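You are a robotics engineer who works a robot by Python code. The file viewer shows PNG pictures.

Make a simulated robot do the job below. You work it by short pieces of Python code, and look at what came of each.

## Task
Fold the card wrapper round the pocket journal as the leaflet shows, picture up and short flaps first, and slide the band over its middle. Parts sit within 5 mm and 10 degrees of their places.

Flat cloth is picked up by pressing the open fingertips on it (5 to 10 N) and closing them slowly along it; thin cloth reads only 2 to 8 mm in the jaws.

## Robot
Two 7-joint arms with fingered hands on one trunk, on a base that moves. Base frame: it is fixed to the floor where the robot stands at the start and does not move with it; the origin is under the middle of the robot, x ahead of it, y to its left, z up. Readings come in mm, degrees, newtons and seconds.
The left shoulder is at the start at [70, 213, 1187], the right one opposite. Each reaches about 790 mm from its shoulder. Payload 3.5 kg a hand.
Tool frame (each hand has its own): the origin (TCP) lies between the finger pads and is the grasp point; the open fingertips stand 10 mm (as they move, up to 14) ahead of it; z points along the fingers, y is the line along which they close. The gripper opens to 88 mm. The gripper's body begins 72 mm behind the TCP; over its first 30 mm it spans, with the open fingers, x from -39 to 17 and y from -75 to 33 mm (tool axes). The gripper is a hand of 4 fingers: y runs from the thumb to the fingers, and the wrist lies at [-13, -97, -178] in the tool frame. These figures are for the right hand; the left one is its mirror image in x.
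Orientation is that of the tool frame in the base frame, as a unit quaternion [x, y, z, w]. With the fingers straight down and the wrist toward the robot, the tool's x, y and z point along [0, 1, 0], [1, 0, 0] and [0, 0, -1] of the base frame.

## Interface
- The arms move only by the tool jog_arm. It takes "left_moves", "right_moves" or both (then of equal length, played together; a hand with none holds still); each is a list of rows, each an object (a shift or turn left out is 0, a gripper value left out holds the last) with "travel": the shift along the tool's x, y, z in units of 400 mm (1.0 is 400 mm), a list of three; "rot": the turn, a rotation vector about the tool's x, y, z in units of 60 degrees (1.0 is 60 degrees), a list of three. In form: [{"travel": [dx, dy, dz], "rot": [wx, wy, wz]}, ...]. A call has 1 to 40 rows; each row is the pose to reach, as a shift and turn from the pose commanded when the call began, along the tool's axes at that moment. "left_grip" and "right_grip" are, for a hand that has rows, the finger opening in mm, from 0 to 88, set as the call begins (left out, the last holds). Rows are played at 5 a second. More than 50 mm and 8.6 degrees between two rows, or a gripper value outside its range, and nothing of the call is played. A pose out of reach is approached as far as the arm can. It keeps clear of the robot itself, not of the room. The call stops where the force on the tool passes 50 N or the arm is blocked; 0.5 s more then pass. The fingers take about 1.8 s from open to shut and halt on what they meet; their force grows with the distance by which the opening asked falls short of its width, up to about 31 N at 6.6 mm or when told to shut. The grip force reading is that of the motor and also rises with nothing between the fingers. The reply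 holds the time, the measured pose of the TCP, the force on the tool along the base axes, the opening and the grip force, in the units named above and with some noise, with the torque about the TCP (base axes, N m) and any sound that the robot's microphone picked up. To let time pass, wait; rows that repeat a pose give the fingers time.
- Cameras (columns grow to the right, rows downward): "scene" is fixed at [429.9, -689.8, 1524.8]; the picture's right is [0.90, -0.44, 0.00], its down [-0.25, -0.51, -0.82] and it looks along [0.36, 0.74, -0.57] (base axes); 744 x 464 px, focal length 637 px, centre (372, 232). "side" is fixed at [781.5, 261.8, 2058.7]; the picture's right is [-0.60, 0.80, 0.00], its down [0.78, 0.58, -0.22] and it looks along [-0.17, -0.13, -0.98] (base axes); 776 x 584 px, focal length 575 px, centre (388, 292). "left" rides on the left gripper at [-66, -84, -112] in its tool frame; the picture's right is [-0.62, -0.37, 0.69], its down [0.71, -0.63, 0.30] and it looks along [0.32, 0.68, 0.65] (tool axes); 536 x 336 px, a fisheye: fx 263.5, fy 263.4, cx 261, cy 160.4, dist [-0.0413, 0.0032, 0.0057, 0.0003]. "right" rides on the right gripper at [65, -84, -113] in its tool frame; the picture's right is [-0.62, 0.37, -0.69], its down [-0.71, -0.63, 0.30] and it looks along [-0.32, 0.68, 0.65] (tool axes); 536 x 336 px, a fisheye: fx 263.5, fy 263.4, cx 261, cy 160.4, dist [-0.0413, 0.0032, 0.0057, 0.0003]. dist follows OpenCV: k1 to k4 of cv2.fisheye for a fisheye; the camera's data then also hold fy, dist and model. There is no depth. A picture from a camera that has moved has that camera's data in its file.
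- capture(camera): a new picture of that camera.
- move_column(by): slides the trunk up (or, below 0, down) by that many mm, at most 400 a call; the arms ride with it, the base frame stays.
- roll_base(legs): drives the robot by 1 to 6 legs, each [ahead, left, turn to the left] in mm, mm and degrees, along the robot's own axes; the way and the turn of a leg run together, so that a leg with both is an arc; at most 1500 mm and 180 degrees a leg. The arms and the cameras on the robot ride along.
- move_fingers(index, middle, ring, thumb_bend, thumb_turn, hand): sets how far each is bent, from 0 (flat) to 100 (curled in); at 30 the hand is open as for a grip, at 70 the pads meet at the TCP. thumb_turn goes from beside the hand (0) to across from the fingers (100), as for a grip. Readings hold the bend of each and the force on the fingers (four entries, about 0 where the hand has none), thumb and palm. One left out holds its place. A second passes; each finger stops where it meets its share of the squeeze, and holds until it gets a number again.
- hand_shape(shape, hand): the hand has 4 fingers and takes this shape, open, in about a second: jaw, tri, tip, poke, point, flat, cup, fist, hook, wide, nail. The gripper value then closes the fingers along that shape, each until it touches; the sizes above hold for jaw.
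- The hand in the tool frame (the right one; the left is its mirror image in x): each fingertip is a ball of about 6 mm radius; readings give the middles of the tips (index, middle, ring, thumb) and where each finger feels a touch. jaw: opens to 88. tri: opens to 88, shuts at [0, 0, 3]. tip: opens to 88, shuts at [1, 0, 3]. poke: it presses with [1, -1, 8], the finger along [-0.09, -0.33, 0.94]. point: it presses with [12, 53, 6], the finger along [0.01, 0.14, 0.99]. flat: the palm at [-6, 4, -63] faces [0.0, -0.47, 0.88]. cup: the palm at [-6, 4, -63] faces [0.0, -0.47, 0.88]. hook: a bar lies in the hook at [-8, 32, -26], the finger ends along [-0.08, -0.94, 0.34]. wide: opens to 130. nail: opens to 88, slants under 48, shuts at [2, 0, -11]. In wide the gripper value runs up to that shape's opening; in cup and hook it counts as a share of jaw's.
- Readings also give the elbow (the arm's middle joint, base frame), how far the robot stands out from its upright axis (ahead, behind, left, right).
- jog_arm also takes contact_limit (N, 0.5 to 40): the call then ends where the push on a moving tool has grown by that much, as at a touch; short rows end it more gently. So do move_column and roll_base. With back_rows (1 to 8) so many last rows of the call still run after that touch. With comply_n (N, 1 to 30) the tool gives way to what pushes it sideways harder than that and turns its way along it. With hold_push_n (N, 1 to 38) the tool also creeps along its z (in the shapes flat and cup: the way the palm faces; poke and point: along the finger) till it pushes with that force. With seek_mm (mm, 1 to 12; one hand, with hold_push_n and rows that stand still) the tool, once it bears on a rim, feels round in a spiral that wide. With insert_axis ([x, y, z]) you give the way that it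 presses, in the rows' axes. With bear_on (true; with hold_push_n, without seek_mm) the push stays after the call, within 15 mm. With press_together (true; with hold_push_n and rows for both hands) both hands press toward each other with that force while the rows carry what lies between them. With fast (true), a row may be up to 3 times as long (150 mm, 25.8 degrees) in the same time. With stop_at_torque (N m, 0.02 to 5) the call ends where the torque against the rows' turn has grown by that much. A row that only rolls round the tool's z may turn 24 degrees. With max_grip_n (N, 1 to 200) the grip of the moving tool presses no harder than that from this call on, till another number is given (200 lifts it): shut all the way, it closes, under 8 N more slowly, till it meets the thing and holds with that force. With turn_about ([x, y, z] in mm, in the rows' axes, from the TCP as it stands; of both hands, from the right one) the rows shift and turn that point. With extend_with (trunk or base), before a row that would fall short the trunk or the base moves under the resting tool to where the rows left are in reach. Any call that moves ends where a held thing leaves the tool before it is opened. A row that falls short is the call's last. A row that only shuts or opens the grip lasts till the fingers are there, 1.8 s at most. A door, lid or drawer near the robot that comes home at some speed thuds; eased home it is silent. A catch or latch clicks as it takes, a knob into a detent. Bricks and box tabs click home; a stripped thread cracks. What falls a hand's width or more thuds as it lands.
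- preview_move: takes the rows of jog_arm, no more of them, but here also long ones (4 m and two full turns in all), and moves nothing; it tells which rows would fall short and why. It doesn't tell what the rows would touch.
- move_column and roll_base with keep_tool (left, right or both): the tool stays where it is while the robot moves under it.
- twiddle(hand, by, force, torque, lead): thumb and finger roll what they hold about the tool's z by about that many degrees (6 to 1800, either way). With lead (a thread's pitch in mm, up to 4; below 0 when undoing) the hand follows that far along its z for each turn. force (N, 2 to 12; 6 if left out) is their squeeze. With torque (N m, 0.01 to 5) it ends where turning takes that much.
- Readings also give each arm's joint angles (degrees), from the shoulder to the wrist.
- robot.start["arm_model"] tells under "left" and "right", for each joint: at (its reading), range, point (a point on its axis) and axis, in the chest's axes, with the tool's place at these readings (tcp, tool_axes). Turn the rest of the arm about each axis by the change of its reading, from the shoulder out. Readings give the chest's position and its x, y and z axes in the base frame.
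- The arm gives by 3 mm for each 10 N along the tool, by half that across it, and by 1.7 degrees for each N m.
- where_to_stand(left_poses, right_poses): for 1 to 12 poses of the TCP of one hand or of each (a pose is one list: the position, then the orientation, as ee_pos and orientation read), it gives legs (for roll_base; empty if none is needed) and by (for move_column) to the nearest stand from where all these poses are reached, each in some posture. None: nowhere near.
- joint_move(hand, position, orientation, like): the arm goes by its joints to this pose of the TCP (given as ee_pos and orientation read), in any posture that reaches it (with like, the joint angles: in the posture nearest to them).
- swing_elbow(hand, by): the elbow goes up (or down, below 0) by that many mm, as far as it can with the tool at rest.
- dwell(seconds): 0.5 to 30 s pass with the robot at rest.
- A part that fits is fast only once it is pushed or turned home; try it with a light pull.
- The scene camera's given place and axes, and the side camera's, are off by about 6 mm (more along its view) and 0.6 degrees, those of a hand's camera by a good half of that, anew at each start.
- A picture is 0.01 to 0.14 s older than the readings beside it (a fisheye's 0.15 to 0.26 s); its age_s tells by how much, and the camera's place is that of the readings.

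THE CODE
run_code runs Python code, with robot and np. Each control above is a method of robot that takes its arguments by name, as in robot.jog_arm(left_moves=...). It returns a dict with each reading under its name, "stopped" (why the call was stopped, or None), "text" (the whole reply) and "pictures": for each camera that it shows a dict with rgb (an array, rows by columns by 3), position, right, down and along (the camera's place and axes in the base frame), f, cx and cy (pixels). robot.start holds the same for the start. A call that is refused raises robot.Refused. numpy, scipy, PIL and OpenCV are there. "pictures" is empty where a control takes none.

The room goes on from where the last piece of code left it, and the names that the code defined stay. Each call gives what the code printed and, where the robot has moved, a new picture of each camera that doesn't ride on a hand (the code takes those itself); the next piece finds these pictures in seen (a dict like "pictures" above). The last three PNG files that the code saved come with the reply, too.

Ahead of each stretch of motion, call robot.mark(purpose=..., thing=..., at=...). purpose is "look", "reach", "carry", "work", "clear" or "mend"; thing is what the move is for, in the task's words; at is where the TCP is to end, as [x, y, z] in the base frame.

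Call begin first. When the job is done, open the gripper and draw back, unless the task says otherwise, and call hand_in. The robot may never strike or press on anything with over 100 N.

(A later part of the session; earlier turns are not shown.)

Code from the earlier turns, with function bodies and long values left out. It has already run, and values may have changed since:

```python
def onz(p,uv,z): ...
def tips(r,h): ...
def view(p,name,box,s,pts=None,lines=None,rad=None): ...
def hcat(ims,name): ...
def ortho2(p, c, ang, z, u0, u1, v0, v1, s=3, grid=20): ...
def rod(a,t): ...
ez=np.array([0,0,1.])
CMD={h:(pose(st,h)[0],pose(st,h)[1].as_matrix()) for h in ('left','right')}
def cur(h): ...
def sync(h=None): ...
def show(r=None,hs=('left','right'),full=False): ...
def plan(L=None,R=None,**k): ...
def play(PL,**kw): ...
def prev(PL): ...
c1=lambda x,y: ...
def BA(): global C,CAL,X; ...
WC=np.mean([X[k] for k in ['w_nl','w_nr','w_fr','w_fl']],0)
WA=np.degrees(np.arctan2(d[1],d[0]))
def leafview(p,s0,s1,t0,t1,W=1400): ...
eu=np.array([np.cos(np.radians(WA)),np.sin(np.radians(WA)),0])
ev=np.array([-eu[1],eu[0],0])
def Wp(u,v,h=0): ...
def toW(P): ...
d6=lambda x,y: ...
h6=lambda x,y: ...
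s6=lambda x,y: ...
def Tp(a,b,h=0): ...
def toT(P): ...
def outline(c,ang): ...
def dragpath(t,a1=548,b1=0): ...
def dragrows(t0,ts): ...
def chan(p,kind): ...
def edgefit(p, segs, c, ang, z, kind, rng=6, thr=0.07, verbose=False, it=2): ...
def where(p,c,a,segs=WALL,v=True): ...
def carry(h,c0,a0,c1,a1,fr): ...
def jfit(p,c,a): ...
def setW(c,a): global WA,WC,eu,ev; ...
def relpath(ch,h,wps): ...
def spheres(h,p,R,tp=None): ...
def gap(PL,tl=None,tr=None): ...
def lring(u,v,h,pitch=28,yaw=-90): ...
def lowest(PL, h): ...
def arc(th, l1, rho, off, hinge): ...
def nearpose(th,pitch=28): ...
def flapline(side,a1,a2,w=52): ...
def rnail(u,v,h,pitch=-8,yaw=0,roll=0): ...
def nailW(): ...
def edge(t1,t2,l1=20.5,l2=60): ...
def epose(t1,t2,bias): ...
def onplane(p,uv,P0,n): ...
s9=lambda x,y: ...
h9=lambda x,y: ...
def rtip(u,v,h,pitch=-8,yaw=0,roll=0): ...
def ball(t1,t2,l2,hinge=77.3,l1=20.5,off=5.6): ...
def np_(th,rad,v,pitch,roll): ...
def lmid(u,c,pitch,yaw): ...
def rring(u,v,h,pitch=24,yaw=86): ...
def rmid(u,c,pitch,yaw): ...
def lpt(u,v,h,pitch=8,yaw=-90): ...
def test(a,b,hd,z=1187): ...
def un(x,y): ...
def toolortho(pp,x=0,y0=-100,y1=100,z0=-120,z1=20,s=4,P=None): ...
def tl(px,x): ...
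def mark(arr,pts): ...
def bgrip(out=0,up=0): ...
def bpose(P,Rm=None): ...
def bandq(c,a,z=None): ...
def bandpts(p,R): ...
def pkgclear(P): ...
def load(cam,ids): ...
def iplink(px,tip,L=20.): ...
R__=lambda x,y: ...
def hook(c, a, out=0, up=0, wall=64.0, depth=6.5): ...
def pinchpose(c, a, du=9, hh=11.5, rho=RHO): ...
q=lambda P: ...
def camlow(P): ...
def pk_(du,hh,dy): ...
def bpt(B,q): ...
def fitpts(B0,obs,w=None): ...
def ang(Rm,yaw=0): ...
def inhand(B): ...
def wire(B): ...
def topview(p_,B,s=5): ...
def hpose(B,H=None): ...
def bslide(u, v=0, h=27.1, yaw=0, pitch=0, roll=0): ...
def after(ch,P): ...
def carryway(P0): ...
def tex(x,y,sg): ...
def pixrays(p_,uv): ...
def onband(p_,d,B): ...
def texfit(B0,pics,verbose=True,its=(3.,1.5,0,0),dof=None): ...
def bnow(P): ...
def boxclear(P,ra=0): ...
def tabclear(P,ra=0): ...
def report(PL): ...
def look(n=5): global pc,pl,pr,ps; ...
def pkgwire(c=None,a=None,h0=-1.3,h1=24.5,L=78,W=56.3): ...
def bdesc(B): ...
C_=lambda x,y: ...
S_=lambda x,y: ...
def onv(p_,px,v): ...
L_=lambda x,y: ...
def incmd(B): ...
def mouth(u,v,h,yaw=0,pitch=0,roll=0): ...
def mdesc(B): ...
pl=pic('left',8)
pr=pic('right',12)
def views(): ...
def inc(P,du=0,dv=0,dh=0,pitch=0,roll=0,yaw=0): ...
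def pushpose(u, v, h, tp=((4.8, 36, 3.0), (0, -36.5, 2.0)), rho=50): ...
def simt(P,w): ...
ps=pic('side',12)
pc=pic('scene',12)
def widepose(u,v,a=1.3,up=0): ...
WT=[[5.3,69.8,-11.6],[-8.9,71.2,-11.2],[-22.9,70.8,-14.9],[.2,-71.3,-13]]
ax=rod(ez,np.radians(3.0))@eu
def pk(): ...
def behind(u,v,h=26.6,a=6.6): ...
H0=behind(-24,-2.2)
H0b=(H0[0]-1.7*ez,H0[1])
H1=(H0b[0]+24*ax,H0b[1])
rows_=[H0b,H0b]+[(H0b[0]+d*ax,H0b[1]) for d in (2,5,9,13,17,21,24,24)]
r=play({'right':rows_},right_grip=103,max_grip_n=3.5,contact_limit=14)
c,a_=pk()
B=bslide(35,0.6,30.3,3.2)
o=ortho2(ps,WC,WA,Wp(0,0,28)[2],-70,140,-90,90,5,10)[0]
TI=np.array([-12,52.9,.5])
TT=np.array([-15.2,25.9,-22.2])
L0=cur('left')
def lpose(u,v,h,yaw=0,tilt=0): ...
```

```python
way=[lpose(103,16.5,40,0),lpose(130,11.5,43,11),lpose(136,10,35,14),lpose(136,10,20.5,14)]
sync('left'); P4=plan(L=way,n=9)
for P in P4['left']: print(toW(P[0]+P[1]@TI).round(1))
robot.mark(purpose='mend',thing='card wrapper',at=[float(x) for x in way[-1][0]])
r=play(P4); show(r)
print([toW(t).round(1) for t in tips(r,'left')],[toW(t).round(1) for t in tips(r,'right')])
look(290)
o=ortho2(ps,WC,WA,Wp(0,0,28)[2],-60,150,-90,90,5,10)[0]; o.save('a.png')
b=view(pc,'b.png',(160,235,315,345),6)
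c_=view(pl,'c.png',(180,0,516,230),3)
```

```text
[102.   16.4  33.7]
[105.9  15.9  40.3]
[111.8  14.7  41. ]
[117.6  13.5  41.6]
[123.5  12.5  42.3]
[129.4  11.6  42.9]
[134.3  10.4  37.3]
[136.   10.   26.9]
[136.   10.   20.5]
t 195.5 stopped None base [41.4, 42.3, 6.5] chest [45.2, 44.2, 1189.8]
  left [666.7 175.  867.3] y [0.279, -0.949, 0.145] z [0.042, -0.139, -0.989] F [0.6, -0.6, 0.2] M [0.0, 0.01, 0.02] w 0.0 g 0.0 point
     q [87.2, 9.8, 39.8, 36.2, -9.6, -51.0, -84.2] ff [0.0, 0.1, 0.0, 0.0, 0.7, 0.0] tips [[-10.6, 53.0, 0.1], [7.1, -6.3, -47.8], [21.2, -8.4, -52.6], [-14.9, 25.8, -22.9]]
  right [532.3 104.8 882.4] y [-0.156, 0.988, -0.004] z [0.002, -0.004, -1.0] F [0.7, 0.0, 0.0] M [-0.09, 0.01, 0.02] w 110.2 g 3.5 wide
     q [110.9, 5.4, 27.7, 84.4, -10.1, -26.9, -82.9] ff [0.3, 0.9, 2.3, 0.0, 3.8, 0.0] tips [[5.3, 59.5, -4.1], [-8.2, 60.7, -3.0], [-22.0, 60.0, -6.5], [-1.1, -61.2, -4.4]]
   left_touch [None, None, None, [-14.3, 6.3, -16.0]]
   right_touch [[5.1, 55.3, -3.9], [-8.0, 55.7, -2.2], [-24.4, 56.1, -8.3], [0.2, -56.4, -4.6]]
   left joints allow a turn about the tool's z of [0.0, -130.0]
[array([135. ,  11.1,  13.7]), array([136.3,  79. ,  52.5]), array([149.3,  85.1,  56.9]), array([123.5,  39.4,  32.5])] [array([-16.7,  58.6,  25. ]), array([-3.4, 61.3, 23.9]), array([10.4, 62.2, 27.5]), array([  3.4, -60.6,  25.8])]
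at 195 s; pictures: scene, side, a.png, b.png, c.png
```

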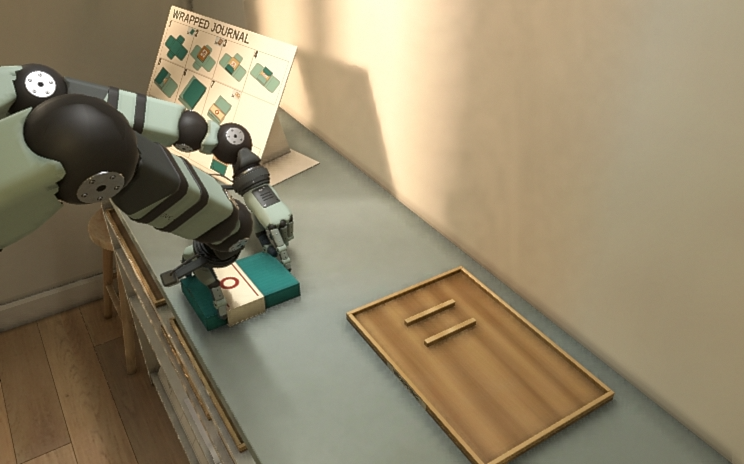

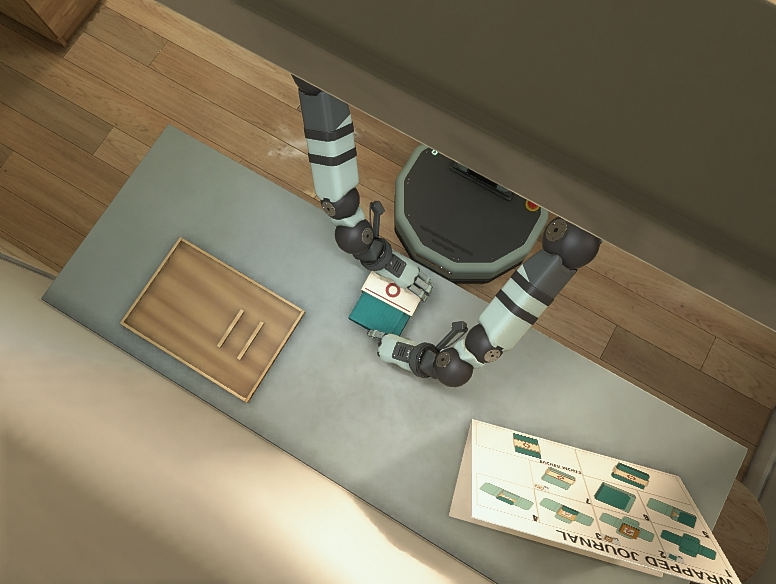

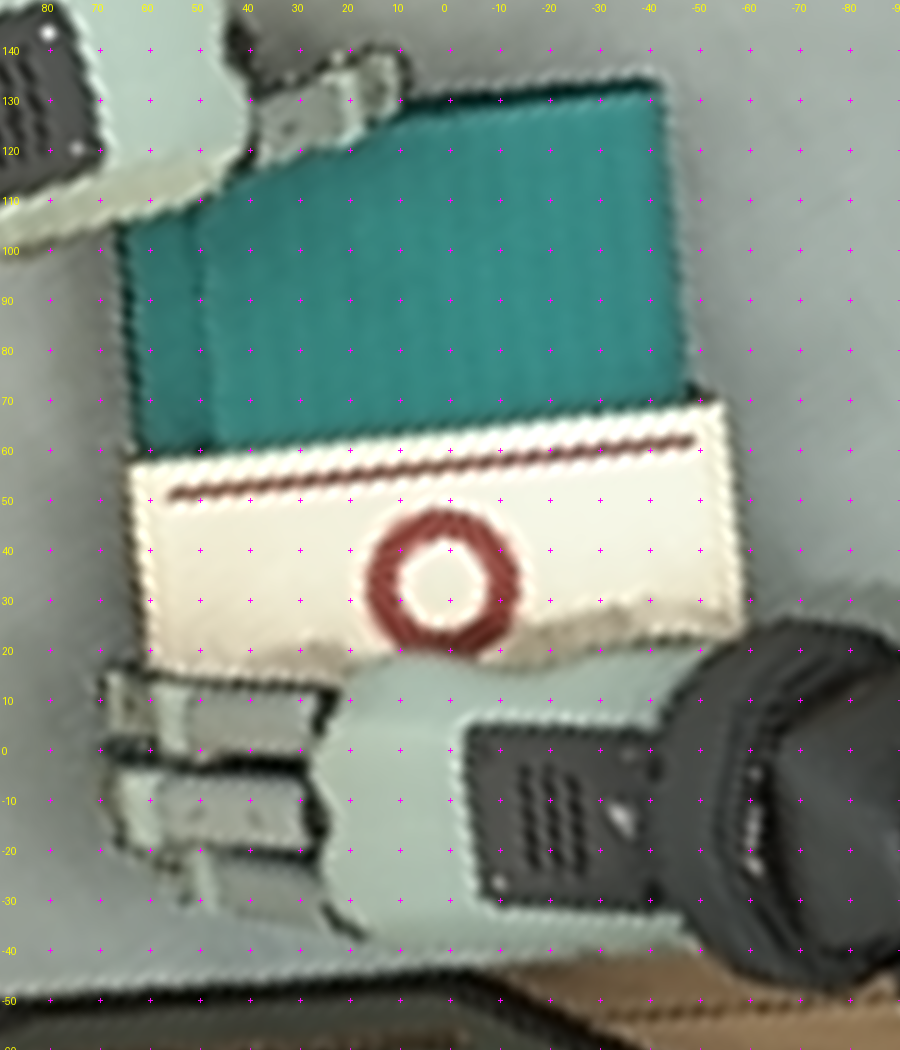

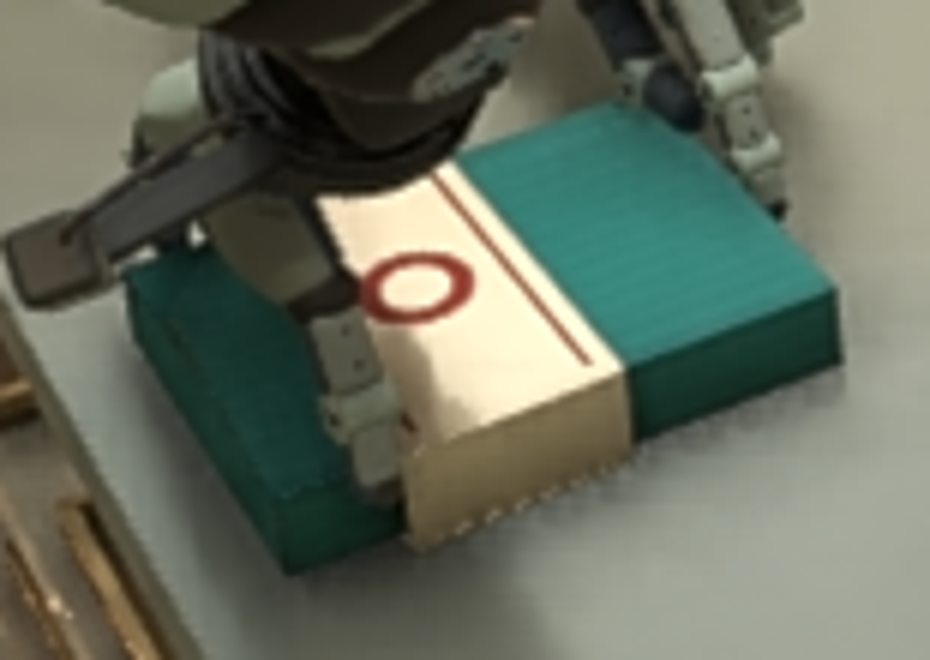

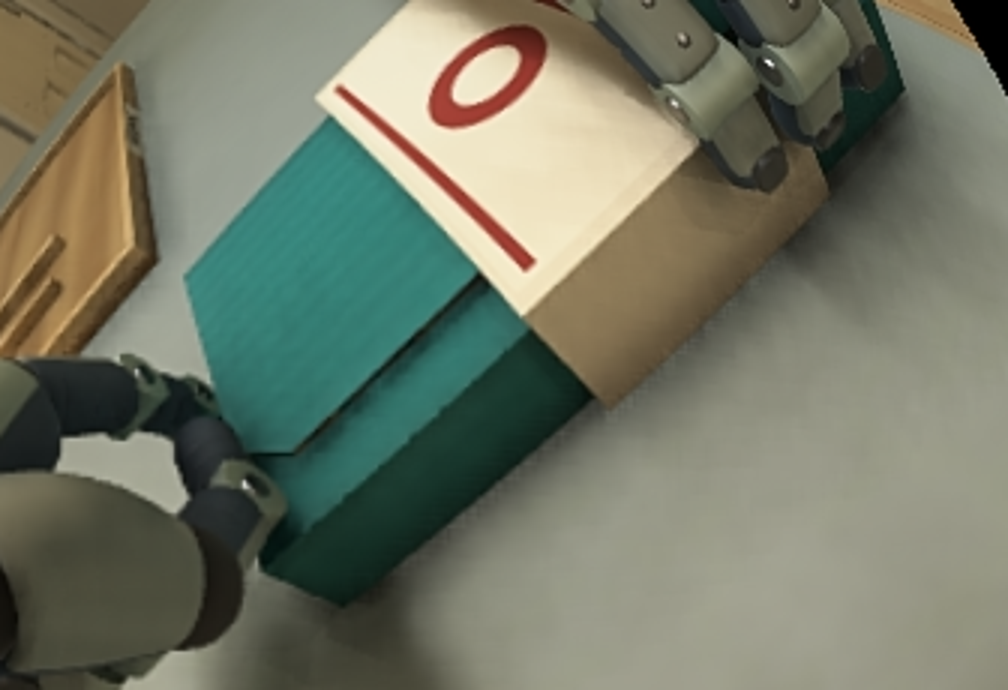

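```python
ax=rod(ez,np.radians(5.3))@eu
sync('left'); L1=CMD['left']; R1=CMD['right']
piv=R1[0]+R1[1]@np.array([0,-61.2,-4.4])
def ryaw(a):
    M=rod(ez,np.radians(a)); return (piv+M@(R1[0]-piv),M@R1[1])
ds=[0,2,5,8,11,14,17,20,22,22]; ups=[4,6]+[6]*8; ys=[0,0,-.6,-1.8,-3,-4,-4.3,-4.3,-4.3,-4.3]
P5={'left':[(L1[0]-d*ax+z*ez,L1[1]) for d,z in zip(ds,ups)],'right':[ryaw(y) for y in ys]}
print(gap(P5,tr=WT))
robot.mark(purpose='work',thing='band',at=[float(x) for x in P5['left'][-1][0]])
r=play(P5,contact_limit=14); show(r)
print([toW(t).round(1) for t in tips(r,'left')],[toW(t).round(1) for t in tips(r,'right')])
look(300)
o=ortho2(ps,WC,WA,Wp(0,0,28)[2],-60,150,-90,90,5,10)[0]; o.save('a.png')
b=view(pc,'b.png',(160,235,315,345),6)
c_=view(pl,'c.png',(180,0,516,230),3)
```

```text
[87, 87, 83, 78, 73, 68, 65, 62, 60, 60]
t 198.0 stopped None base [41.4, 42.3, 6.5] chest [45.4, 44.3, 1189.8]
  left [646.4 171.9 874.3] y [0.292, -0.945, 0.144] z [0.049, -0.136, -0.99] F [7.0, 0.1, -0.3] M [-0.06, 0.05, 0.43] w 80.6 g 0.1 point
     q [94.0, 14.2, 36.9, 52.5, -10.1, -41.8, -83.8] ff [6.9, 0.0, 0.0, 0.0, 0.0, 0.1] tips [[-11.0, 51.4, 0.3], [7.1, -6.3, -47.8], [21.2, -8.4, -52.6], [-14.2, 26.1, -23.0]]
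  right [536.1 105.5 883.4] y [-0.088, 0.996, -0.002] z [-0.01, -0.002, -1.0] F [-5.3, 0.2, 0.8] M [-0.09, -0.01, 0.07] w 110.1 g 3.8 wide
     q [111.0, 6.0, 28.2, 85.5, -9.3, -24.2, -80.2] ff [0.1, 1.7, 2.4, 0.1, 3.9, 0.0] tips [[5.3, 58.6, -4.0], [-7.3, 61.2, -4.0], [-22.0, 61.1, -6.3], [2.9, -61.2, -6.0]]
   left_touch [[-13.8, 52.9, -0.3], None, None, None]
   right_touch [None, [-8.5, 55.6, -3.2], [-21.8, 57.6, -7.8], [2.5, -56.6, -3.7]]
   left joints allow a turn about the tool's z of [20.0, -140.0]
   right joints allow a turn about the tool's z of [140.0, -90.0]
[array([114.5,  10.3,  20.1]), array([115.4,  76.7,  59.5]), array([128.3,  83. ,  64.1]), array([104.1,  36.9,  39.5])] [array([-8.7, 58.9, 26.1]), array([ 3.7, 62.1, 26. ]), array([18.4, 62.6, 28.2]), array([ -0.8, -60.7,  28.3])]
at 198 s; pictures: scene, side, a.png, b.png, c.png
```

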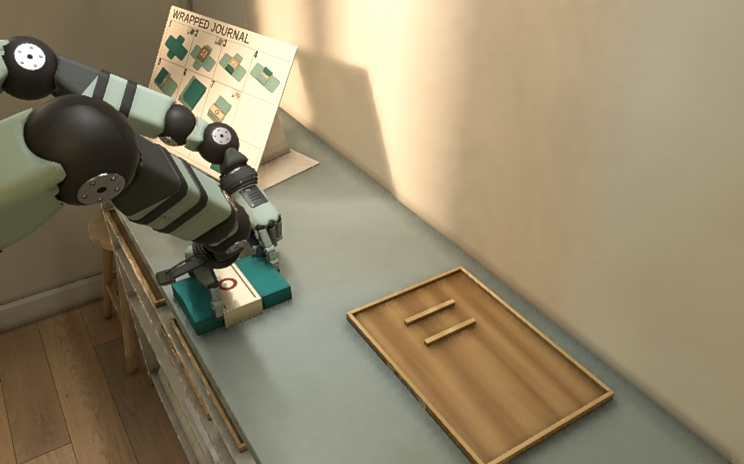

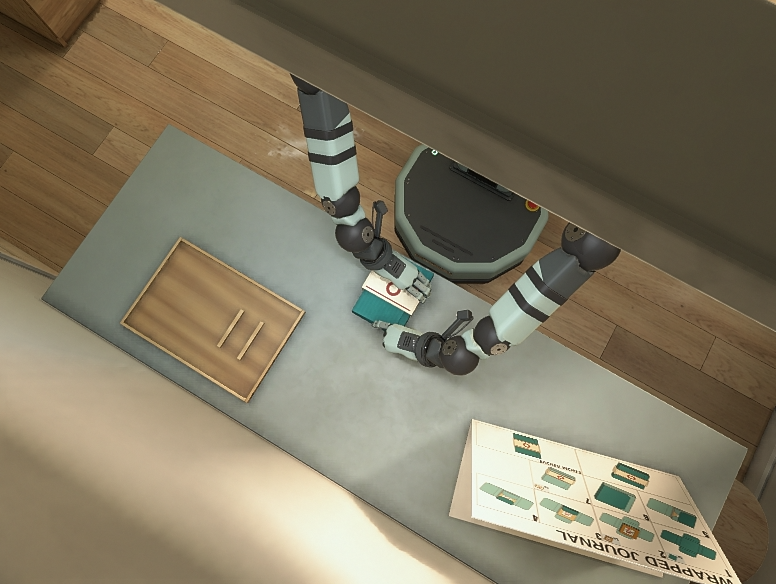

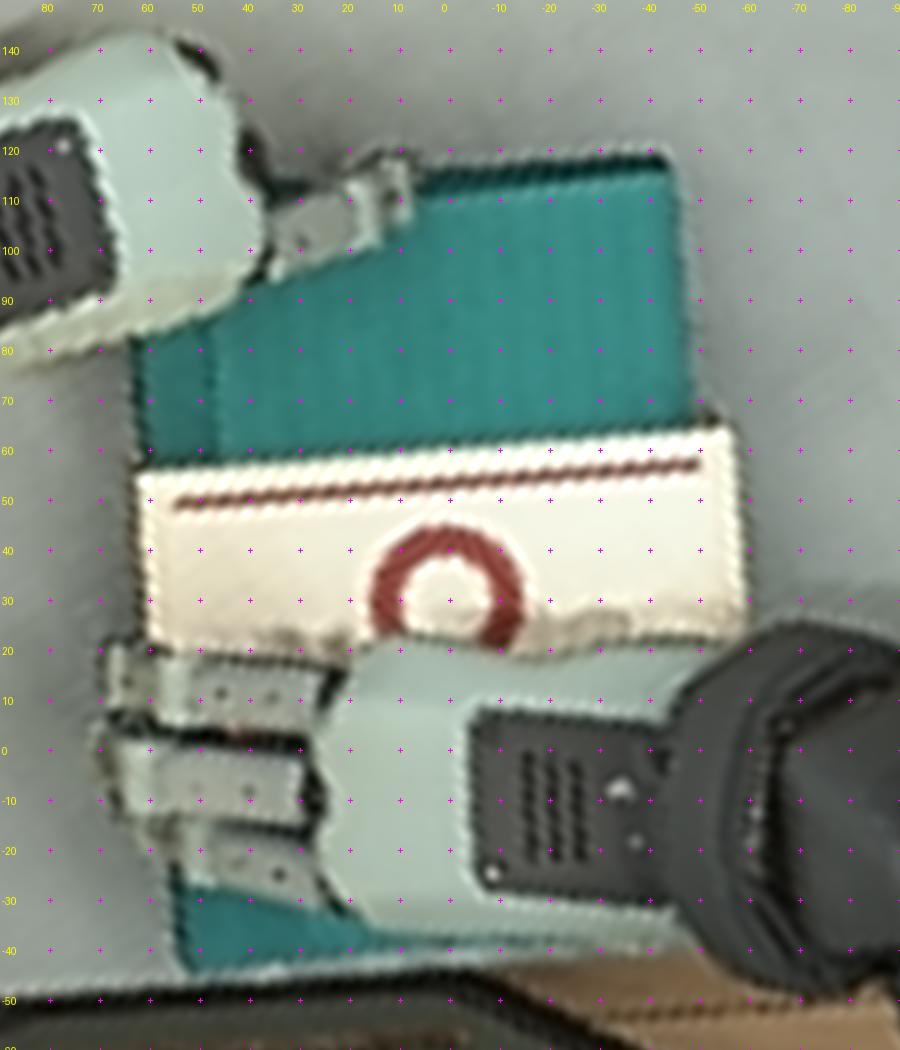

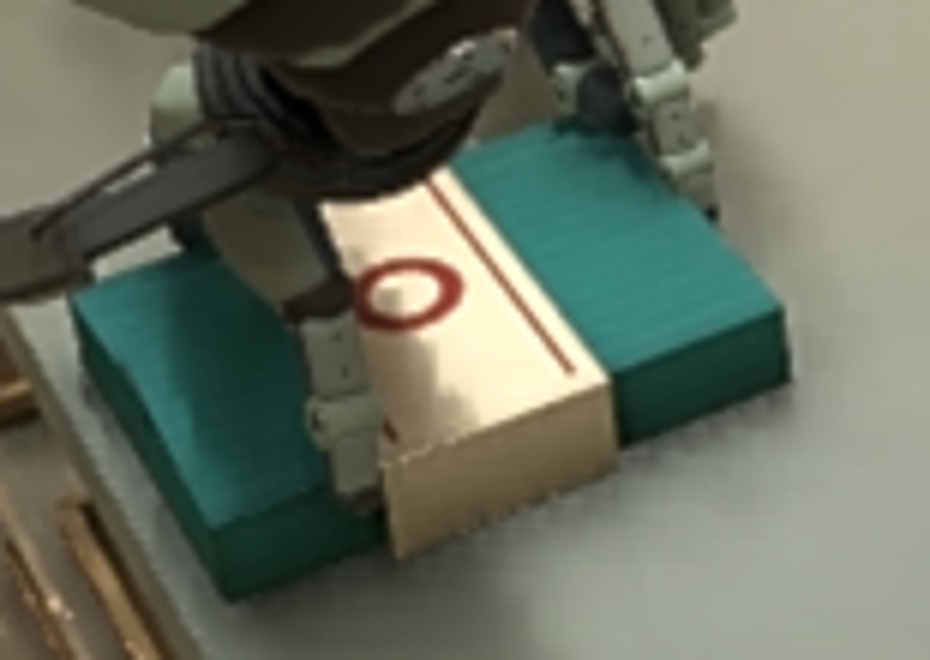

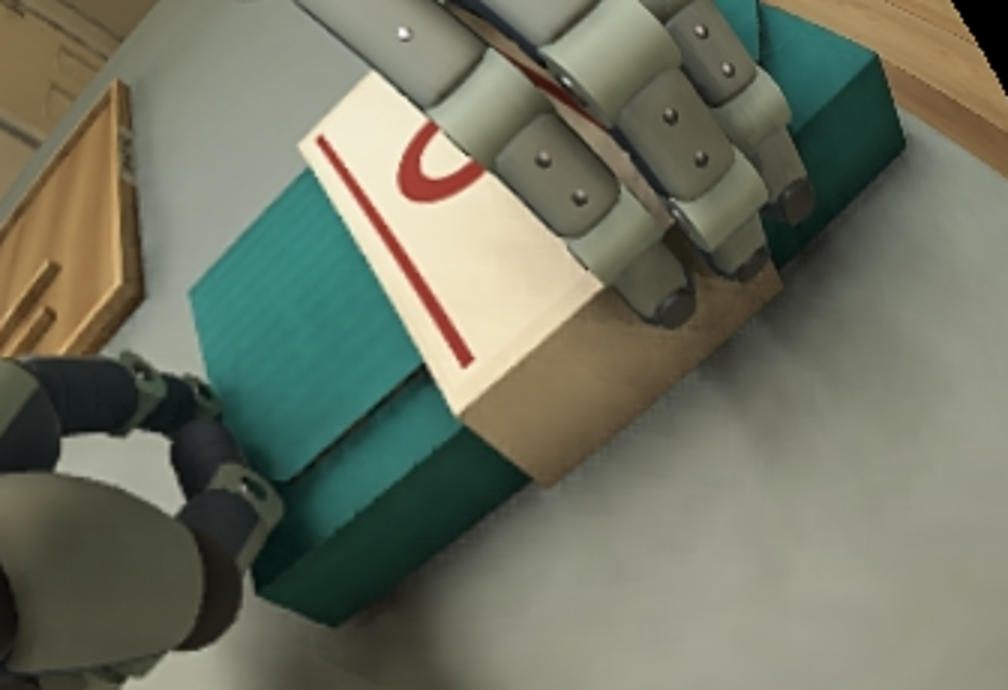

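```python
def W_(p,px,h,box,s): return toW(onz(p,(box[0]+px[0]/s,box[1]+px[1]/s),Wp(0,0,h)[2]))
def sco(x,a=4.4): return round(float(x[0]*np.cos(np.radians(a))+x[1]*np.sin(np.radians(a))),1)
for nm,p,box,s,pts in (('scene',pc,(160,235),6,[((230,602),0.5),((402,561),-1),((617,468),-1),((791,379),0.5),((214,528),24),((383,466),30.3),((611,380),30.3),((781,306),24)]),
                       ('left',pl,(180,0),3,[((904,146),.5),((782,289),-1),((548,489),-1),((335,627),.5),((878,54),24),((459,415),30.3),((258,594),24)])):
    print(nm,[(W_(p,px,h,box,s)[:2].round(1).tolist(),sco(W_(p,px,h,box,s))) for px,h in pts])
```

```text
scene [([-36.7, -56.4], -40.9), ([5.2, -60.6], 0.5), ([64.3, -53.2], 60.0), ([116.3, -43.5], 112.6), ([-36.7, -55.3], -40.8), ([4.6, -60.2], -0.0), ([64.8, -56.1], 60.3), ([116.0, -41.7], 112.5)]
left [([-42.2, 51.8], -38.1), ([-2.5, 57.6], 1.9), ([54.9, 61.9], 59.5), ([107.4, 62.7], 111.9), ([-41.4, 53.4], -37.2), ([54.0, 63.6], 58.7), ([105.7, 63.9], 110.3)]
at 198 s; pictures: none, as the robot has not moved
```

```python
ax=rod(ez,np.radians(4.6))@eu
L2=CMD['left']
P6={'left':[(L2[0]-d*ax,L2[1]) for d in (2,4.2,6,6)]}
robot.mark(purpose='work',thing='band',at=[float(x) for x in P6['left'][-1][0]])
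r=play(P6,contact_limit=10); show(r)
look(310)
o=ortho2(ps,WC,WA,Wp(0,0,28)[2],-60,150,-90,90,5,10)[0]; o.save('a.png')
b=view(pc,'b.png',(160,235,315,345),6)
c_=view(pl,'c.png',(180,0,516,230),3)
```

```text
t 199.3 stopped None base [41.4, 42.3, 6.5] chest [45.2, 44.2, 1189.8]
  left [639.5 172.4 874.4] y [0.292, -0.945, 0.144] z [0.049, -0.136, -0.99] F [6.5, 0.1, -1.0] M [-0.02, 0.04, 0.39] w 80.6 g 0.1 point
     q [95.4, 15.2, 36.3, 55.9, -10.2, -40.0, -83.9] ff [6.7, 0.1, 0.0, 0.0, 0.0, 0.0] tips [[-12.0, 51.5, 0.1], [7.1, -6.3, -47.8], [21.2, -8.4, -52.6], [-14.2, 26.1, -23.0]]
  right [535.8 105.3 883.3] y [-0.086, 0.996, -0.002] z [-0.01, -0.002, -1.0] F [-5.7, 0.2, 0.7] M [-0.12, -0.06, 0.08] w 110.2 g 4.0 wide
     q [111.0, 6.0, 28.2, 85.5, -9.2, -24.2, -80.2] ff [0.3, 1.1, 2.6, 0.0, 4.4, 0.1] tips [[5.3, 58.6, -4.0], [-6.9, 61.2, -4.4], [-22.0, 61.1, -6.3], [2.3, -60.5, -5.1]]
   left_touch [[-16.3, 54.2, 0.3], None, None, None]
   right_touch [None, [-7.4, 56.5, -4.7], [-22.1, 57.5, -8.4], [1.0, -56.4, -5.3]]
   left joints allow a turn about the tool's z of [20.0, -140.0]
at 199 s; pictures: scene, side, a.png, b.png, c.png
```

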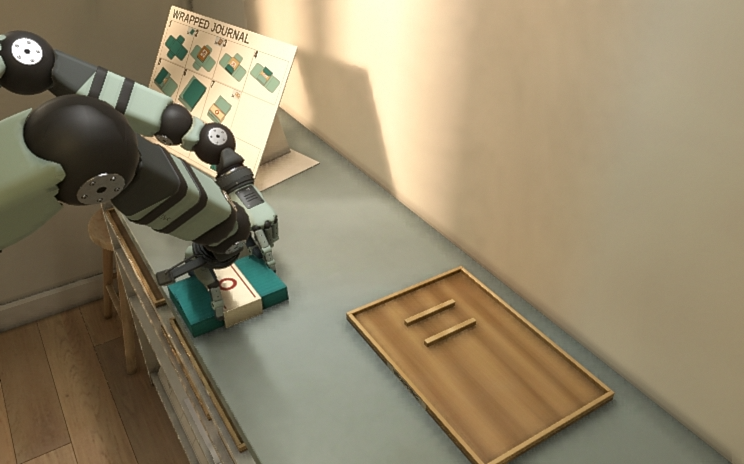

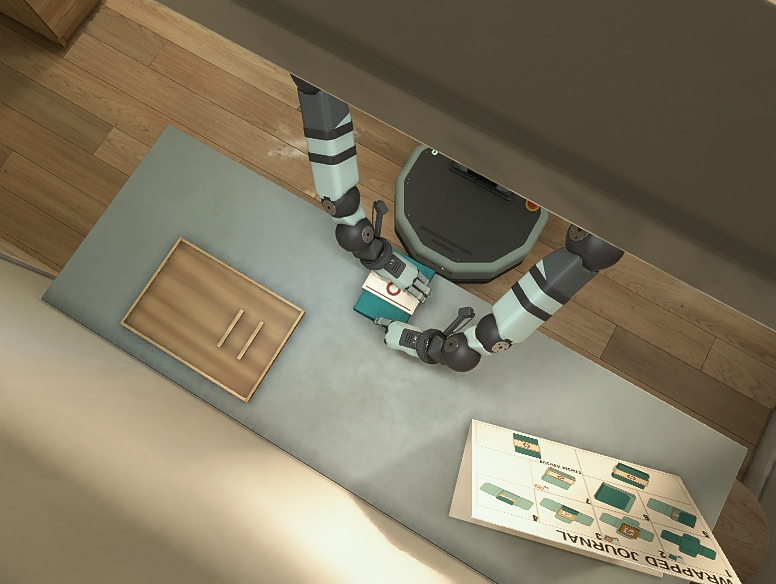

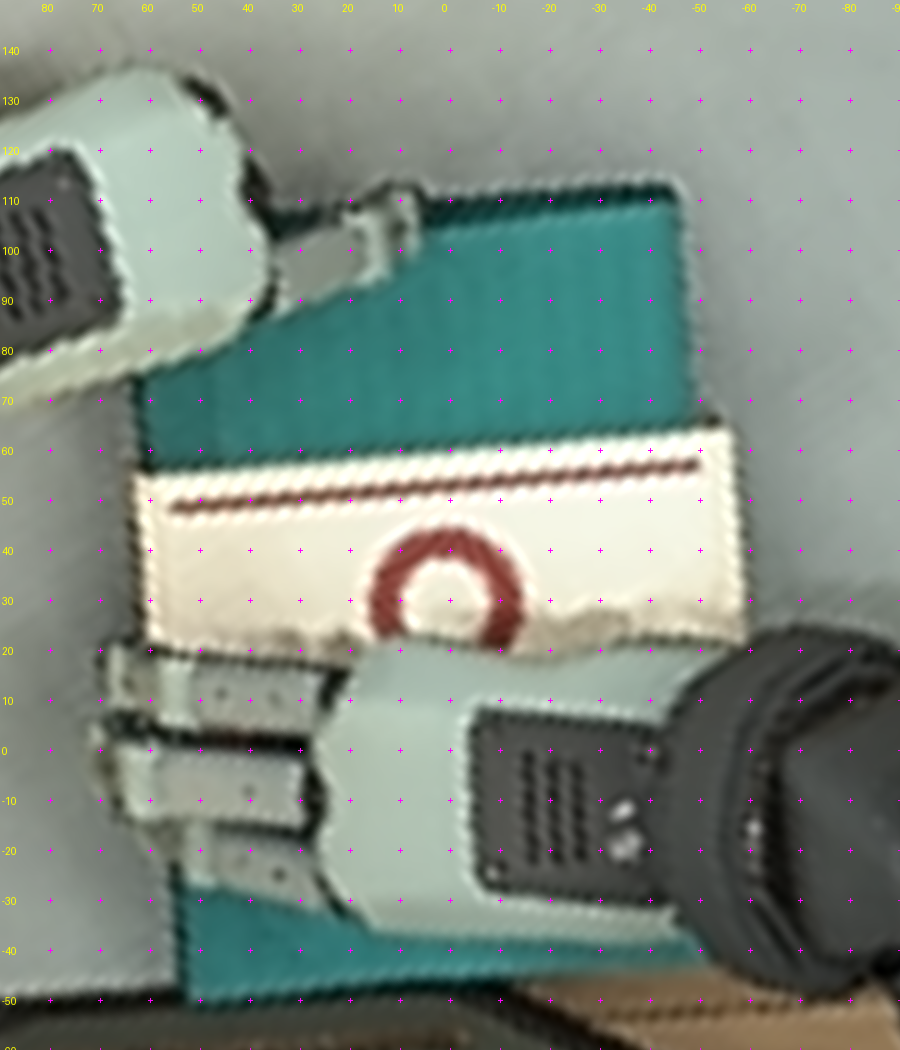

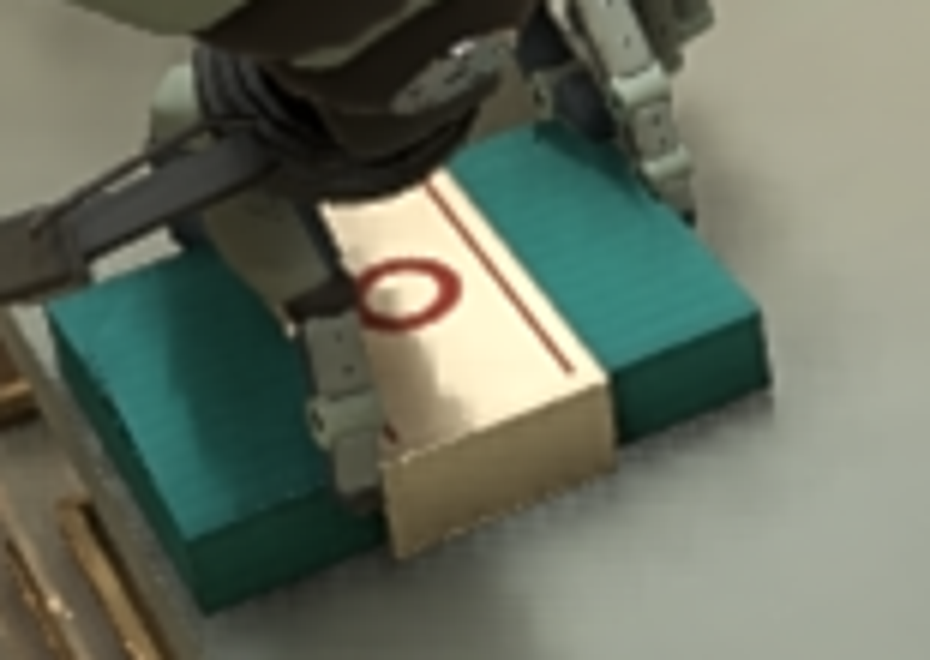

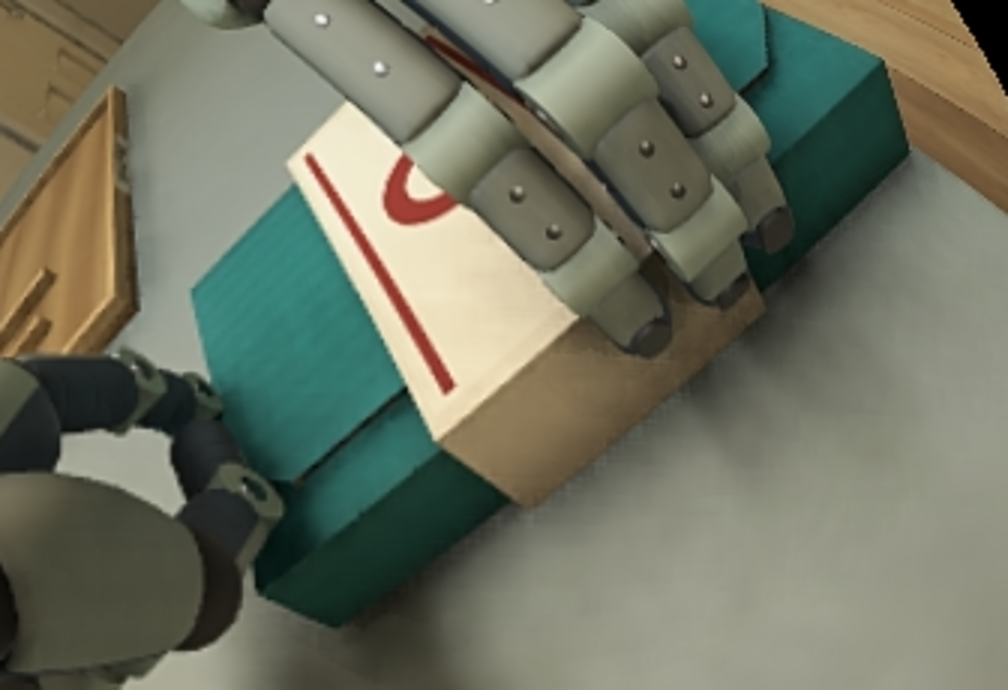

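```python
for nm,p,box,s,pts in (('scene',pc,(160,235),6,[((206,612),0.5),((401,561),-1),((616,468),-1),((771,386),0.5),((190,540),24),((383,466),30.3),((610,380),30.3),((760,311),24)]),
                       ('left',pl,(180,0),3,[((909,153),.5),((765,313),-1),((530,510),-1),((335,627),.5),((883,59),24),((438,441),30.3),((258,594),24)])):
    print(nm,[(W_(p,px,h,box,s)[:2].round(1).tolist(),sco(W_(p,px,h,box,s))) for px,h in pts])
view(pc,'a.png',(140,0,310,200),5)
view(ps,'b.png',(440,410,750,584),4)
view(pr,'c.png',(0,0,536,336),2)
```

```text
scene [([-42.8, -57.0], -47.1), ([4.9, -60.5], 0.3), ([64.0, -53.1], 59.8), ([110.6, -43.7], 106.9), ([-42.9, -56.8], -47.2), ([4.6, -60.2], -0.0), ([64.6, -55.9], 60.1), ([110.4, -41.0], 107.0)]
left [([-47.6, 54.2], -43.3), ([-3.0, 59.7], 1.5), ([53.4, 63.9], 58.2), ([101.0, 63.1], 105.5), ([-47.0, 55.4], -42.6), ([52.5, 65.7], 57.4), ([99.3, 64.3], 103.9)]
at 199 s; pictures: a.png, b.png, c.png
```

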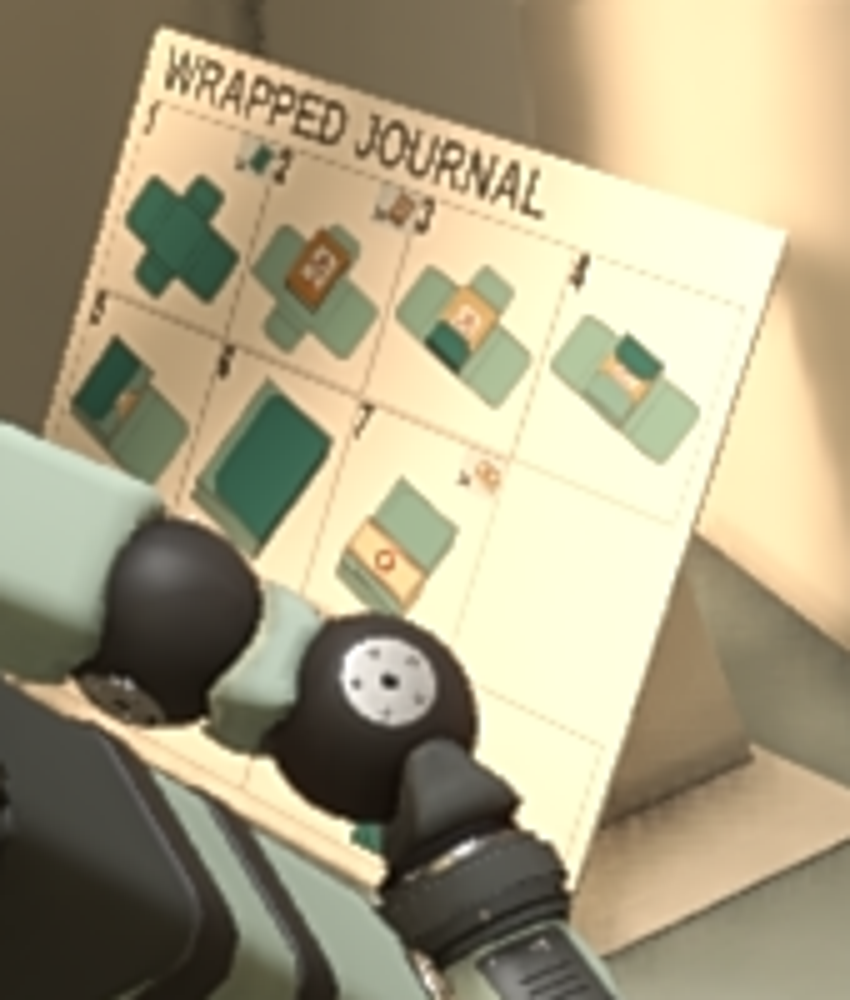

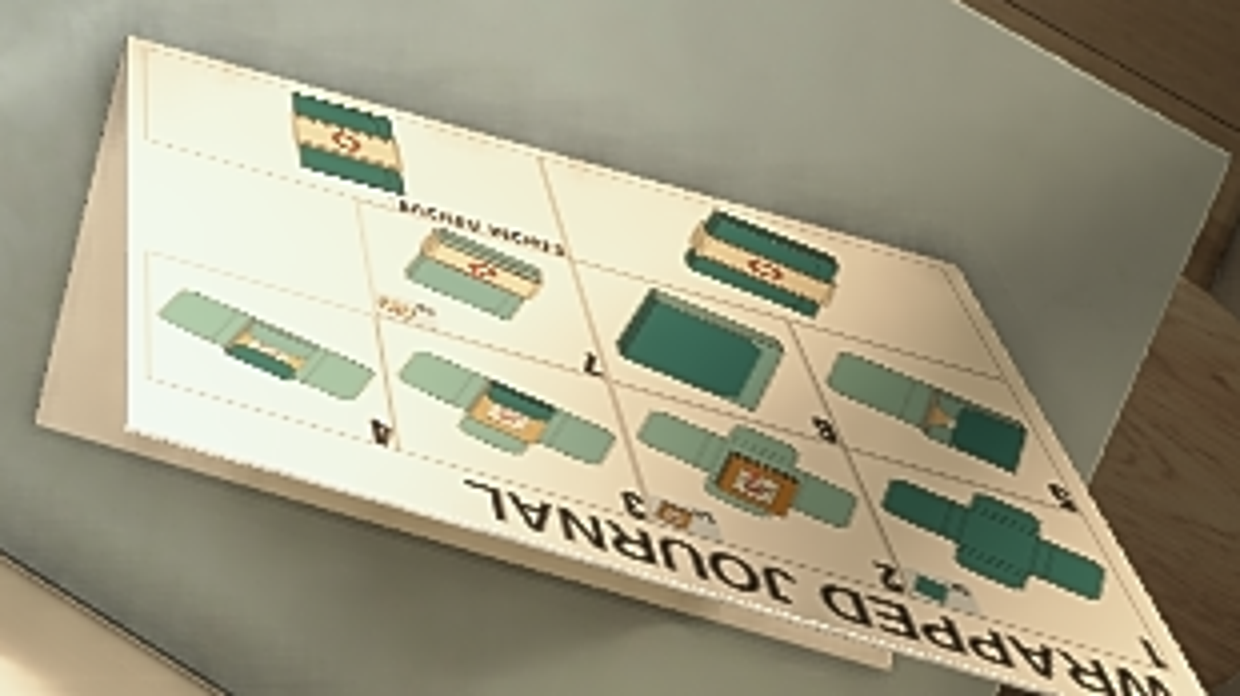

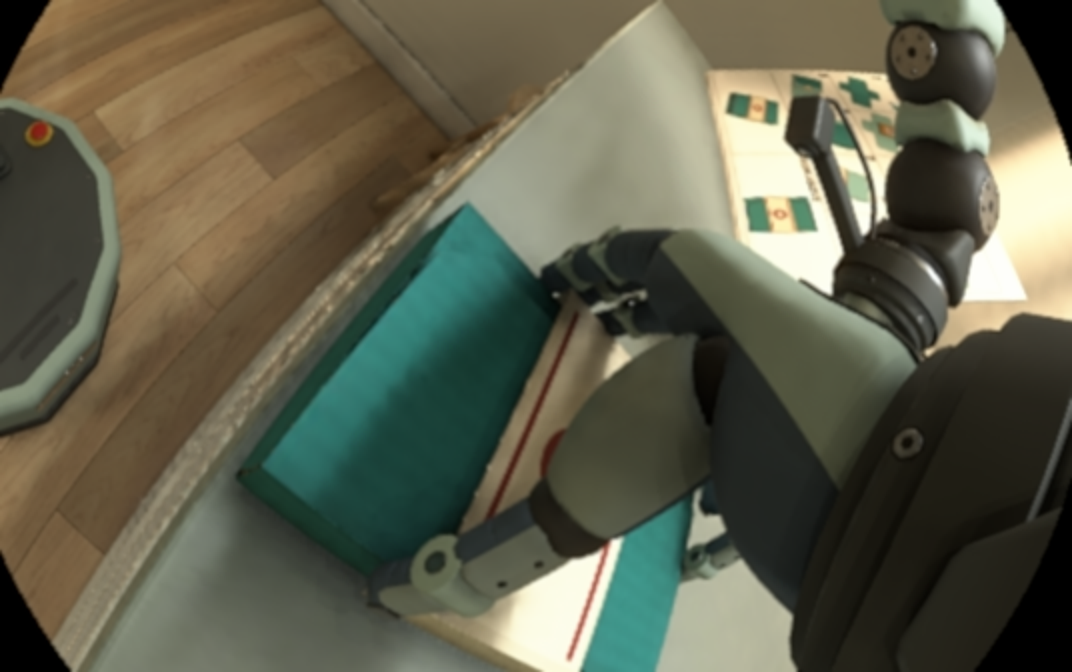

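```python
L3=CMD['left']; R3=CMD['right']
Lend=(L3[0]+0*eu+55*ev+120*ez,L3[1]); Rend=(R3[0]-55*eu-55*ev+115*ez,R3[1])
robot.mark(purpose='clear',thing='card wrapper',at=[float(x) for x in Lend[0]])
PA={'left':[(L3[0]+d*ax+z*ez,L3[1]) for d,z in ((4,0),(10,0),(15,3))]}
LB=[(L3[0]+d*ax+v*ev+z*ez,L3[1]) for d,v,z in ((17,0,10),(17,2,24),(15,8,44),(11,20,68),(6,34,92),(2,48,111))]+[Lend]
RB=[(R3[0]+d*eu+v*ev+z*ez,R3[1]) for d,v,z in ((-2,0,0),(-3,0,3),(-5,0,18),(-13,-8,44),(-29,-25,75),(-46,-45,102))]+[Rend]
prev({'left':PA['left']+LB,'right':[R3]*3+RB}); print(gap({'left':LB,'right':RB},tr=WT))
r=play(PA); show(r)
if not r['stopped']:
    robot.mark(purpose='clear',thing='band',at=[float(x) for x in Rend[0]])
    r=play({'left':LB,'right':RB},right_grip=130); show(r)
look(320)
o=ortho2(ps,WC,WA,Wp(0,0,27)[2],-70,140,-90,90,5,10)[0]; o.save('a.png')
b=view(pc,'b.png',(160,235,315,345),6)
c_=hcat([view(pl,None,(0,0,536,336),1.5),view(pr,None,(0,0,536,336),1.5)],'c.png')
```

```text
every row is in reach
left fingertips at the last pose, as now bent (base frame): [[639.0, 173.0, 1002.0], [640.0, 240.0, 1041.0], [652.0, 246.0, 1046.0], [629.0, 200.0, 1021.0]]
right fingertips at the last pose, as now bent (base frame): [[475.0, 106.0, 1001.0], [487.0, 109.0, 1001.0], [502.0, 111.0, 1003.0], [488.0, -13.0, 1002.0]]
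[73, 75, 76, 84, 102, 123, 135]
t 200.9 stopped None base [41.4, 42.3, 6.5] chest [45.2, 44.5, 1189.8]
  left [654.2 172.9 877.7] y [0.279, -0.949, 0.146] z [0.044, -0.139, -0.989] F [-0.5, -0.4, 0.0] M [0.0, 0.02, 0.0] w 0.0 g 0.1 point
     q [92.5, 12.7, 37.6, 47.3, -10.3, -45.6, -83.4] ff [0.0, 0.1, 0.0, 0.1, 0.1, 0.0] tips [[-12.9, 52.2, -0.4], [7.1, -6.3, -47.8], [21.2, -8.4, -52.6], [-14.2, 26.1, -23.0]]
  right [538.1 105.4 882.6] y [-0.082, 0.997, -0.004] z [-0.002, -0.004, -1.0] F [-0.3, 0.4, 0.3] M [-0.07, -0.02, 0.03] w 110.1 g 3.1 wide
     q [110.9, 6.1, 28.2, 85.1, -9.2, -24.2, -80.1] ff [0.1, 1.3, 2.4, 0.0, 3.5, 0.0] tips [[5.3, 58.6, -4.0], [-8.1, 61.2, -2.4], [-23.5, 61.2, -5.4], [0.4, -60.4, -5.1]]
   right_touch [None, [-8.3, 56.4, -3.0], [-23.4, 56.5, -7.9], [0.2, -55.6, -4.3]]
   left joints allow a turn about the tool's z of [10.0, -130.0]
t 202.8 stopped None base [41.4, 42.3, 6.5] chest [44.9, 44.2, 1189.8]
  left [636.4 224.3 993.2] y [0.279, -0.95, 0.143] z [0.042, -0.137, -0.99] F [0.3, -0.2, -0.5] M [-0.01, -0.03, 0.0] w 0.0 g 0.1 point
     q [111.8, 22.5, 33.4, 63.2, -9.6, -50.1, -80.2] ff [0.0, 0.0, 0.0, 0.0, 0.0, 0.0] tips [[-12.9, 52.2, -0.4], [7.1, -6.3, -47.8], [21.2, -8.4, -52.6], [-14.2, 26.1, -23.0]]
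  right [485.4  47.  995.3] y [-0.082, 0.997, 0.0] z [-0.006, -0.0, -1.0] F [-0.5, 0.5, -0.6] M [-0.02, 0.0, 0.0] w 129.7 g 0.0 wide
     q [135.4, 17.2, 25.4, 109.6, -8.0, -25.8, -78.3] ff [0.1, 0.0, 0.0, 0.0, 0.0, 0.0] tips [[5.3, 70.2, -12.0], [-8.7, 71.4, -12.1], [-23.4, 70.6, -14.8], [0.0, -71.2, -13.1]]
   left joints allow a turn about the tool's z of [30.0, -150.0]
   right joints allow a turn about the tool's z of [110.0, -110.0]
at 203 s; pictures: scene, side, a.png, b.png, c.png
```

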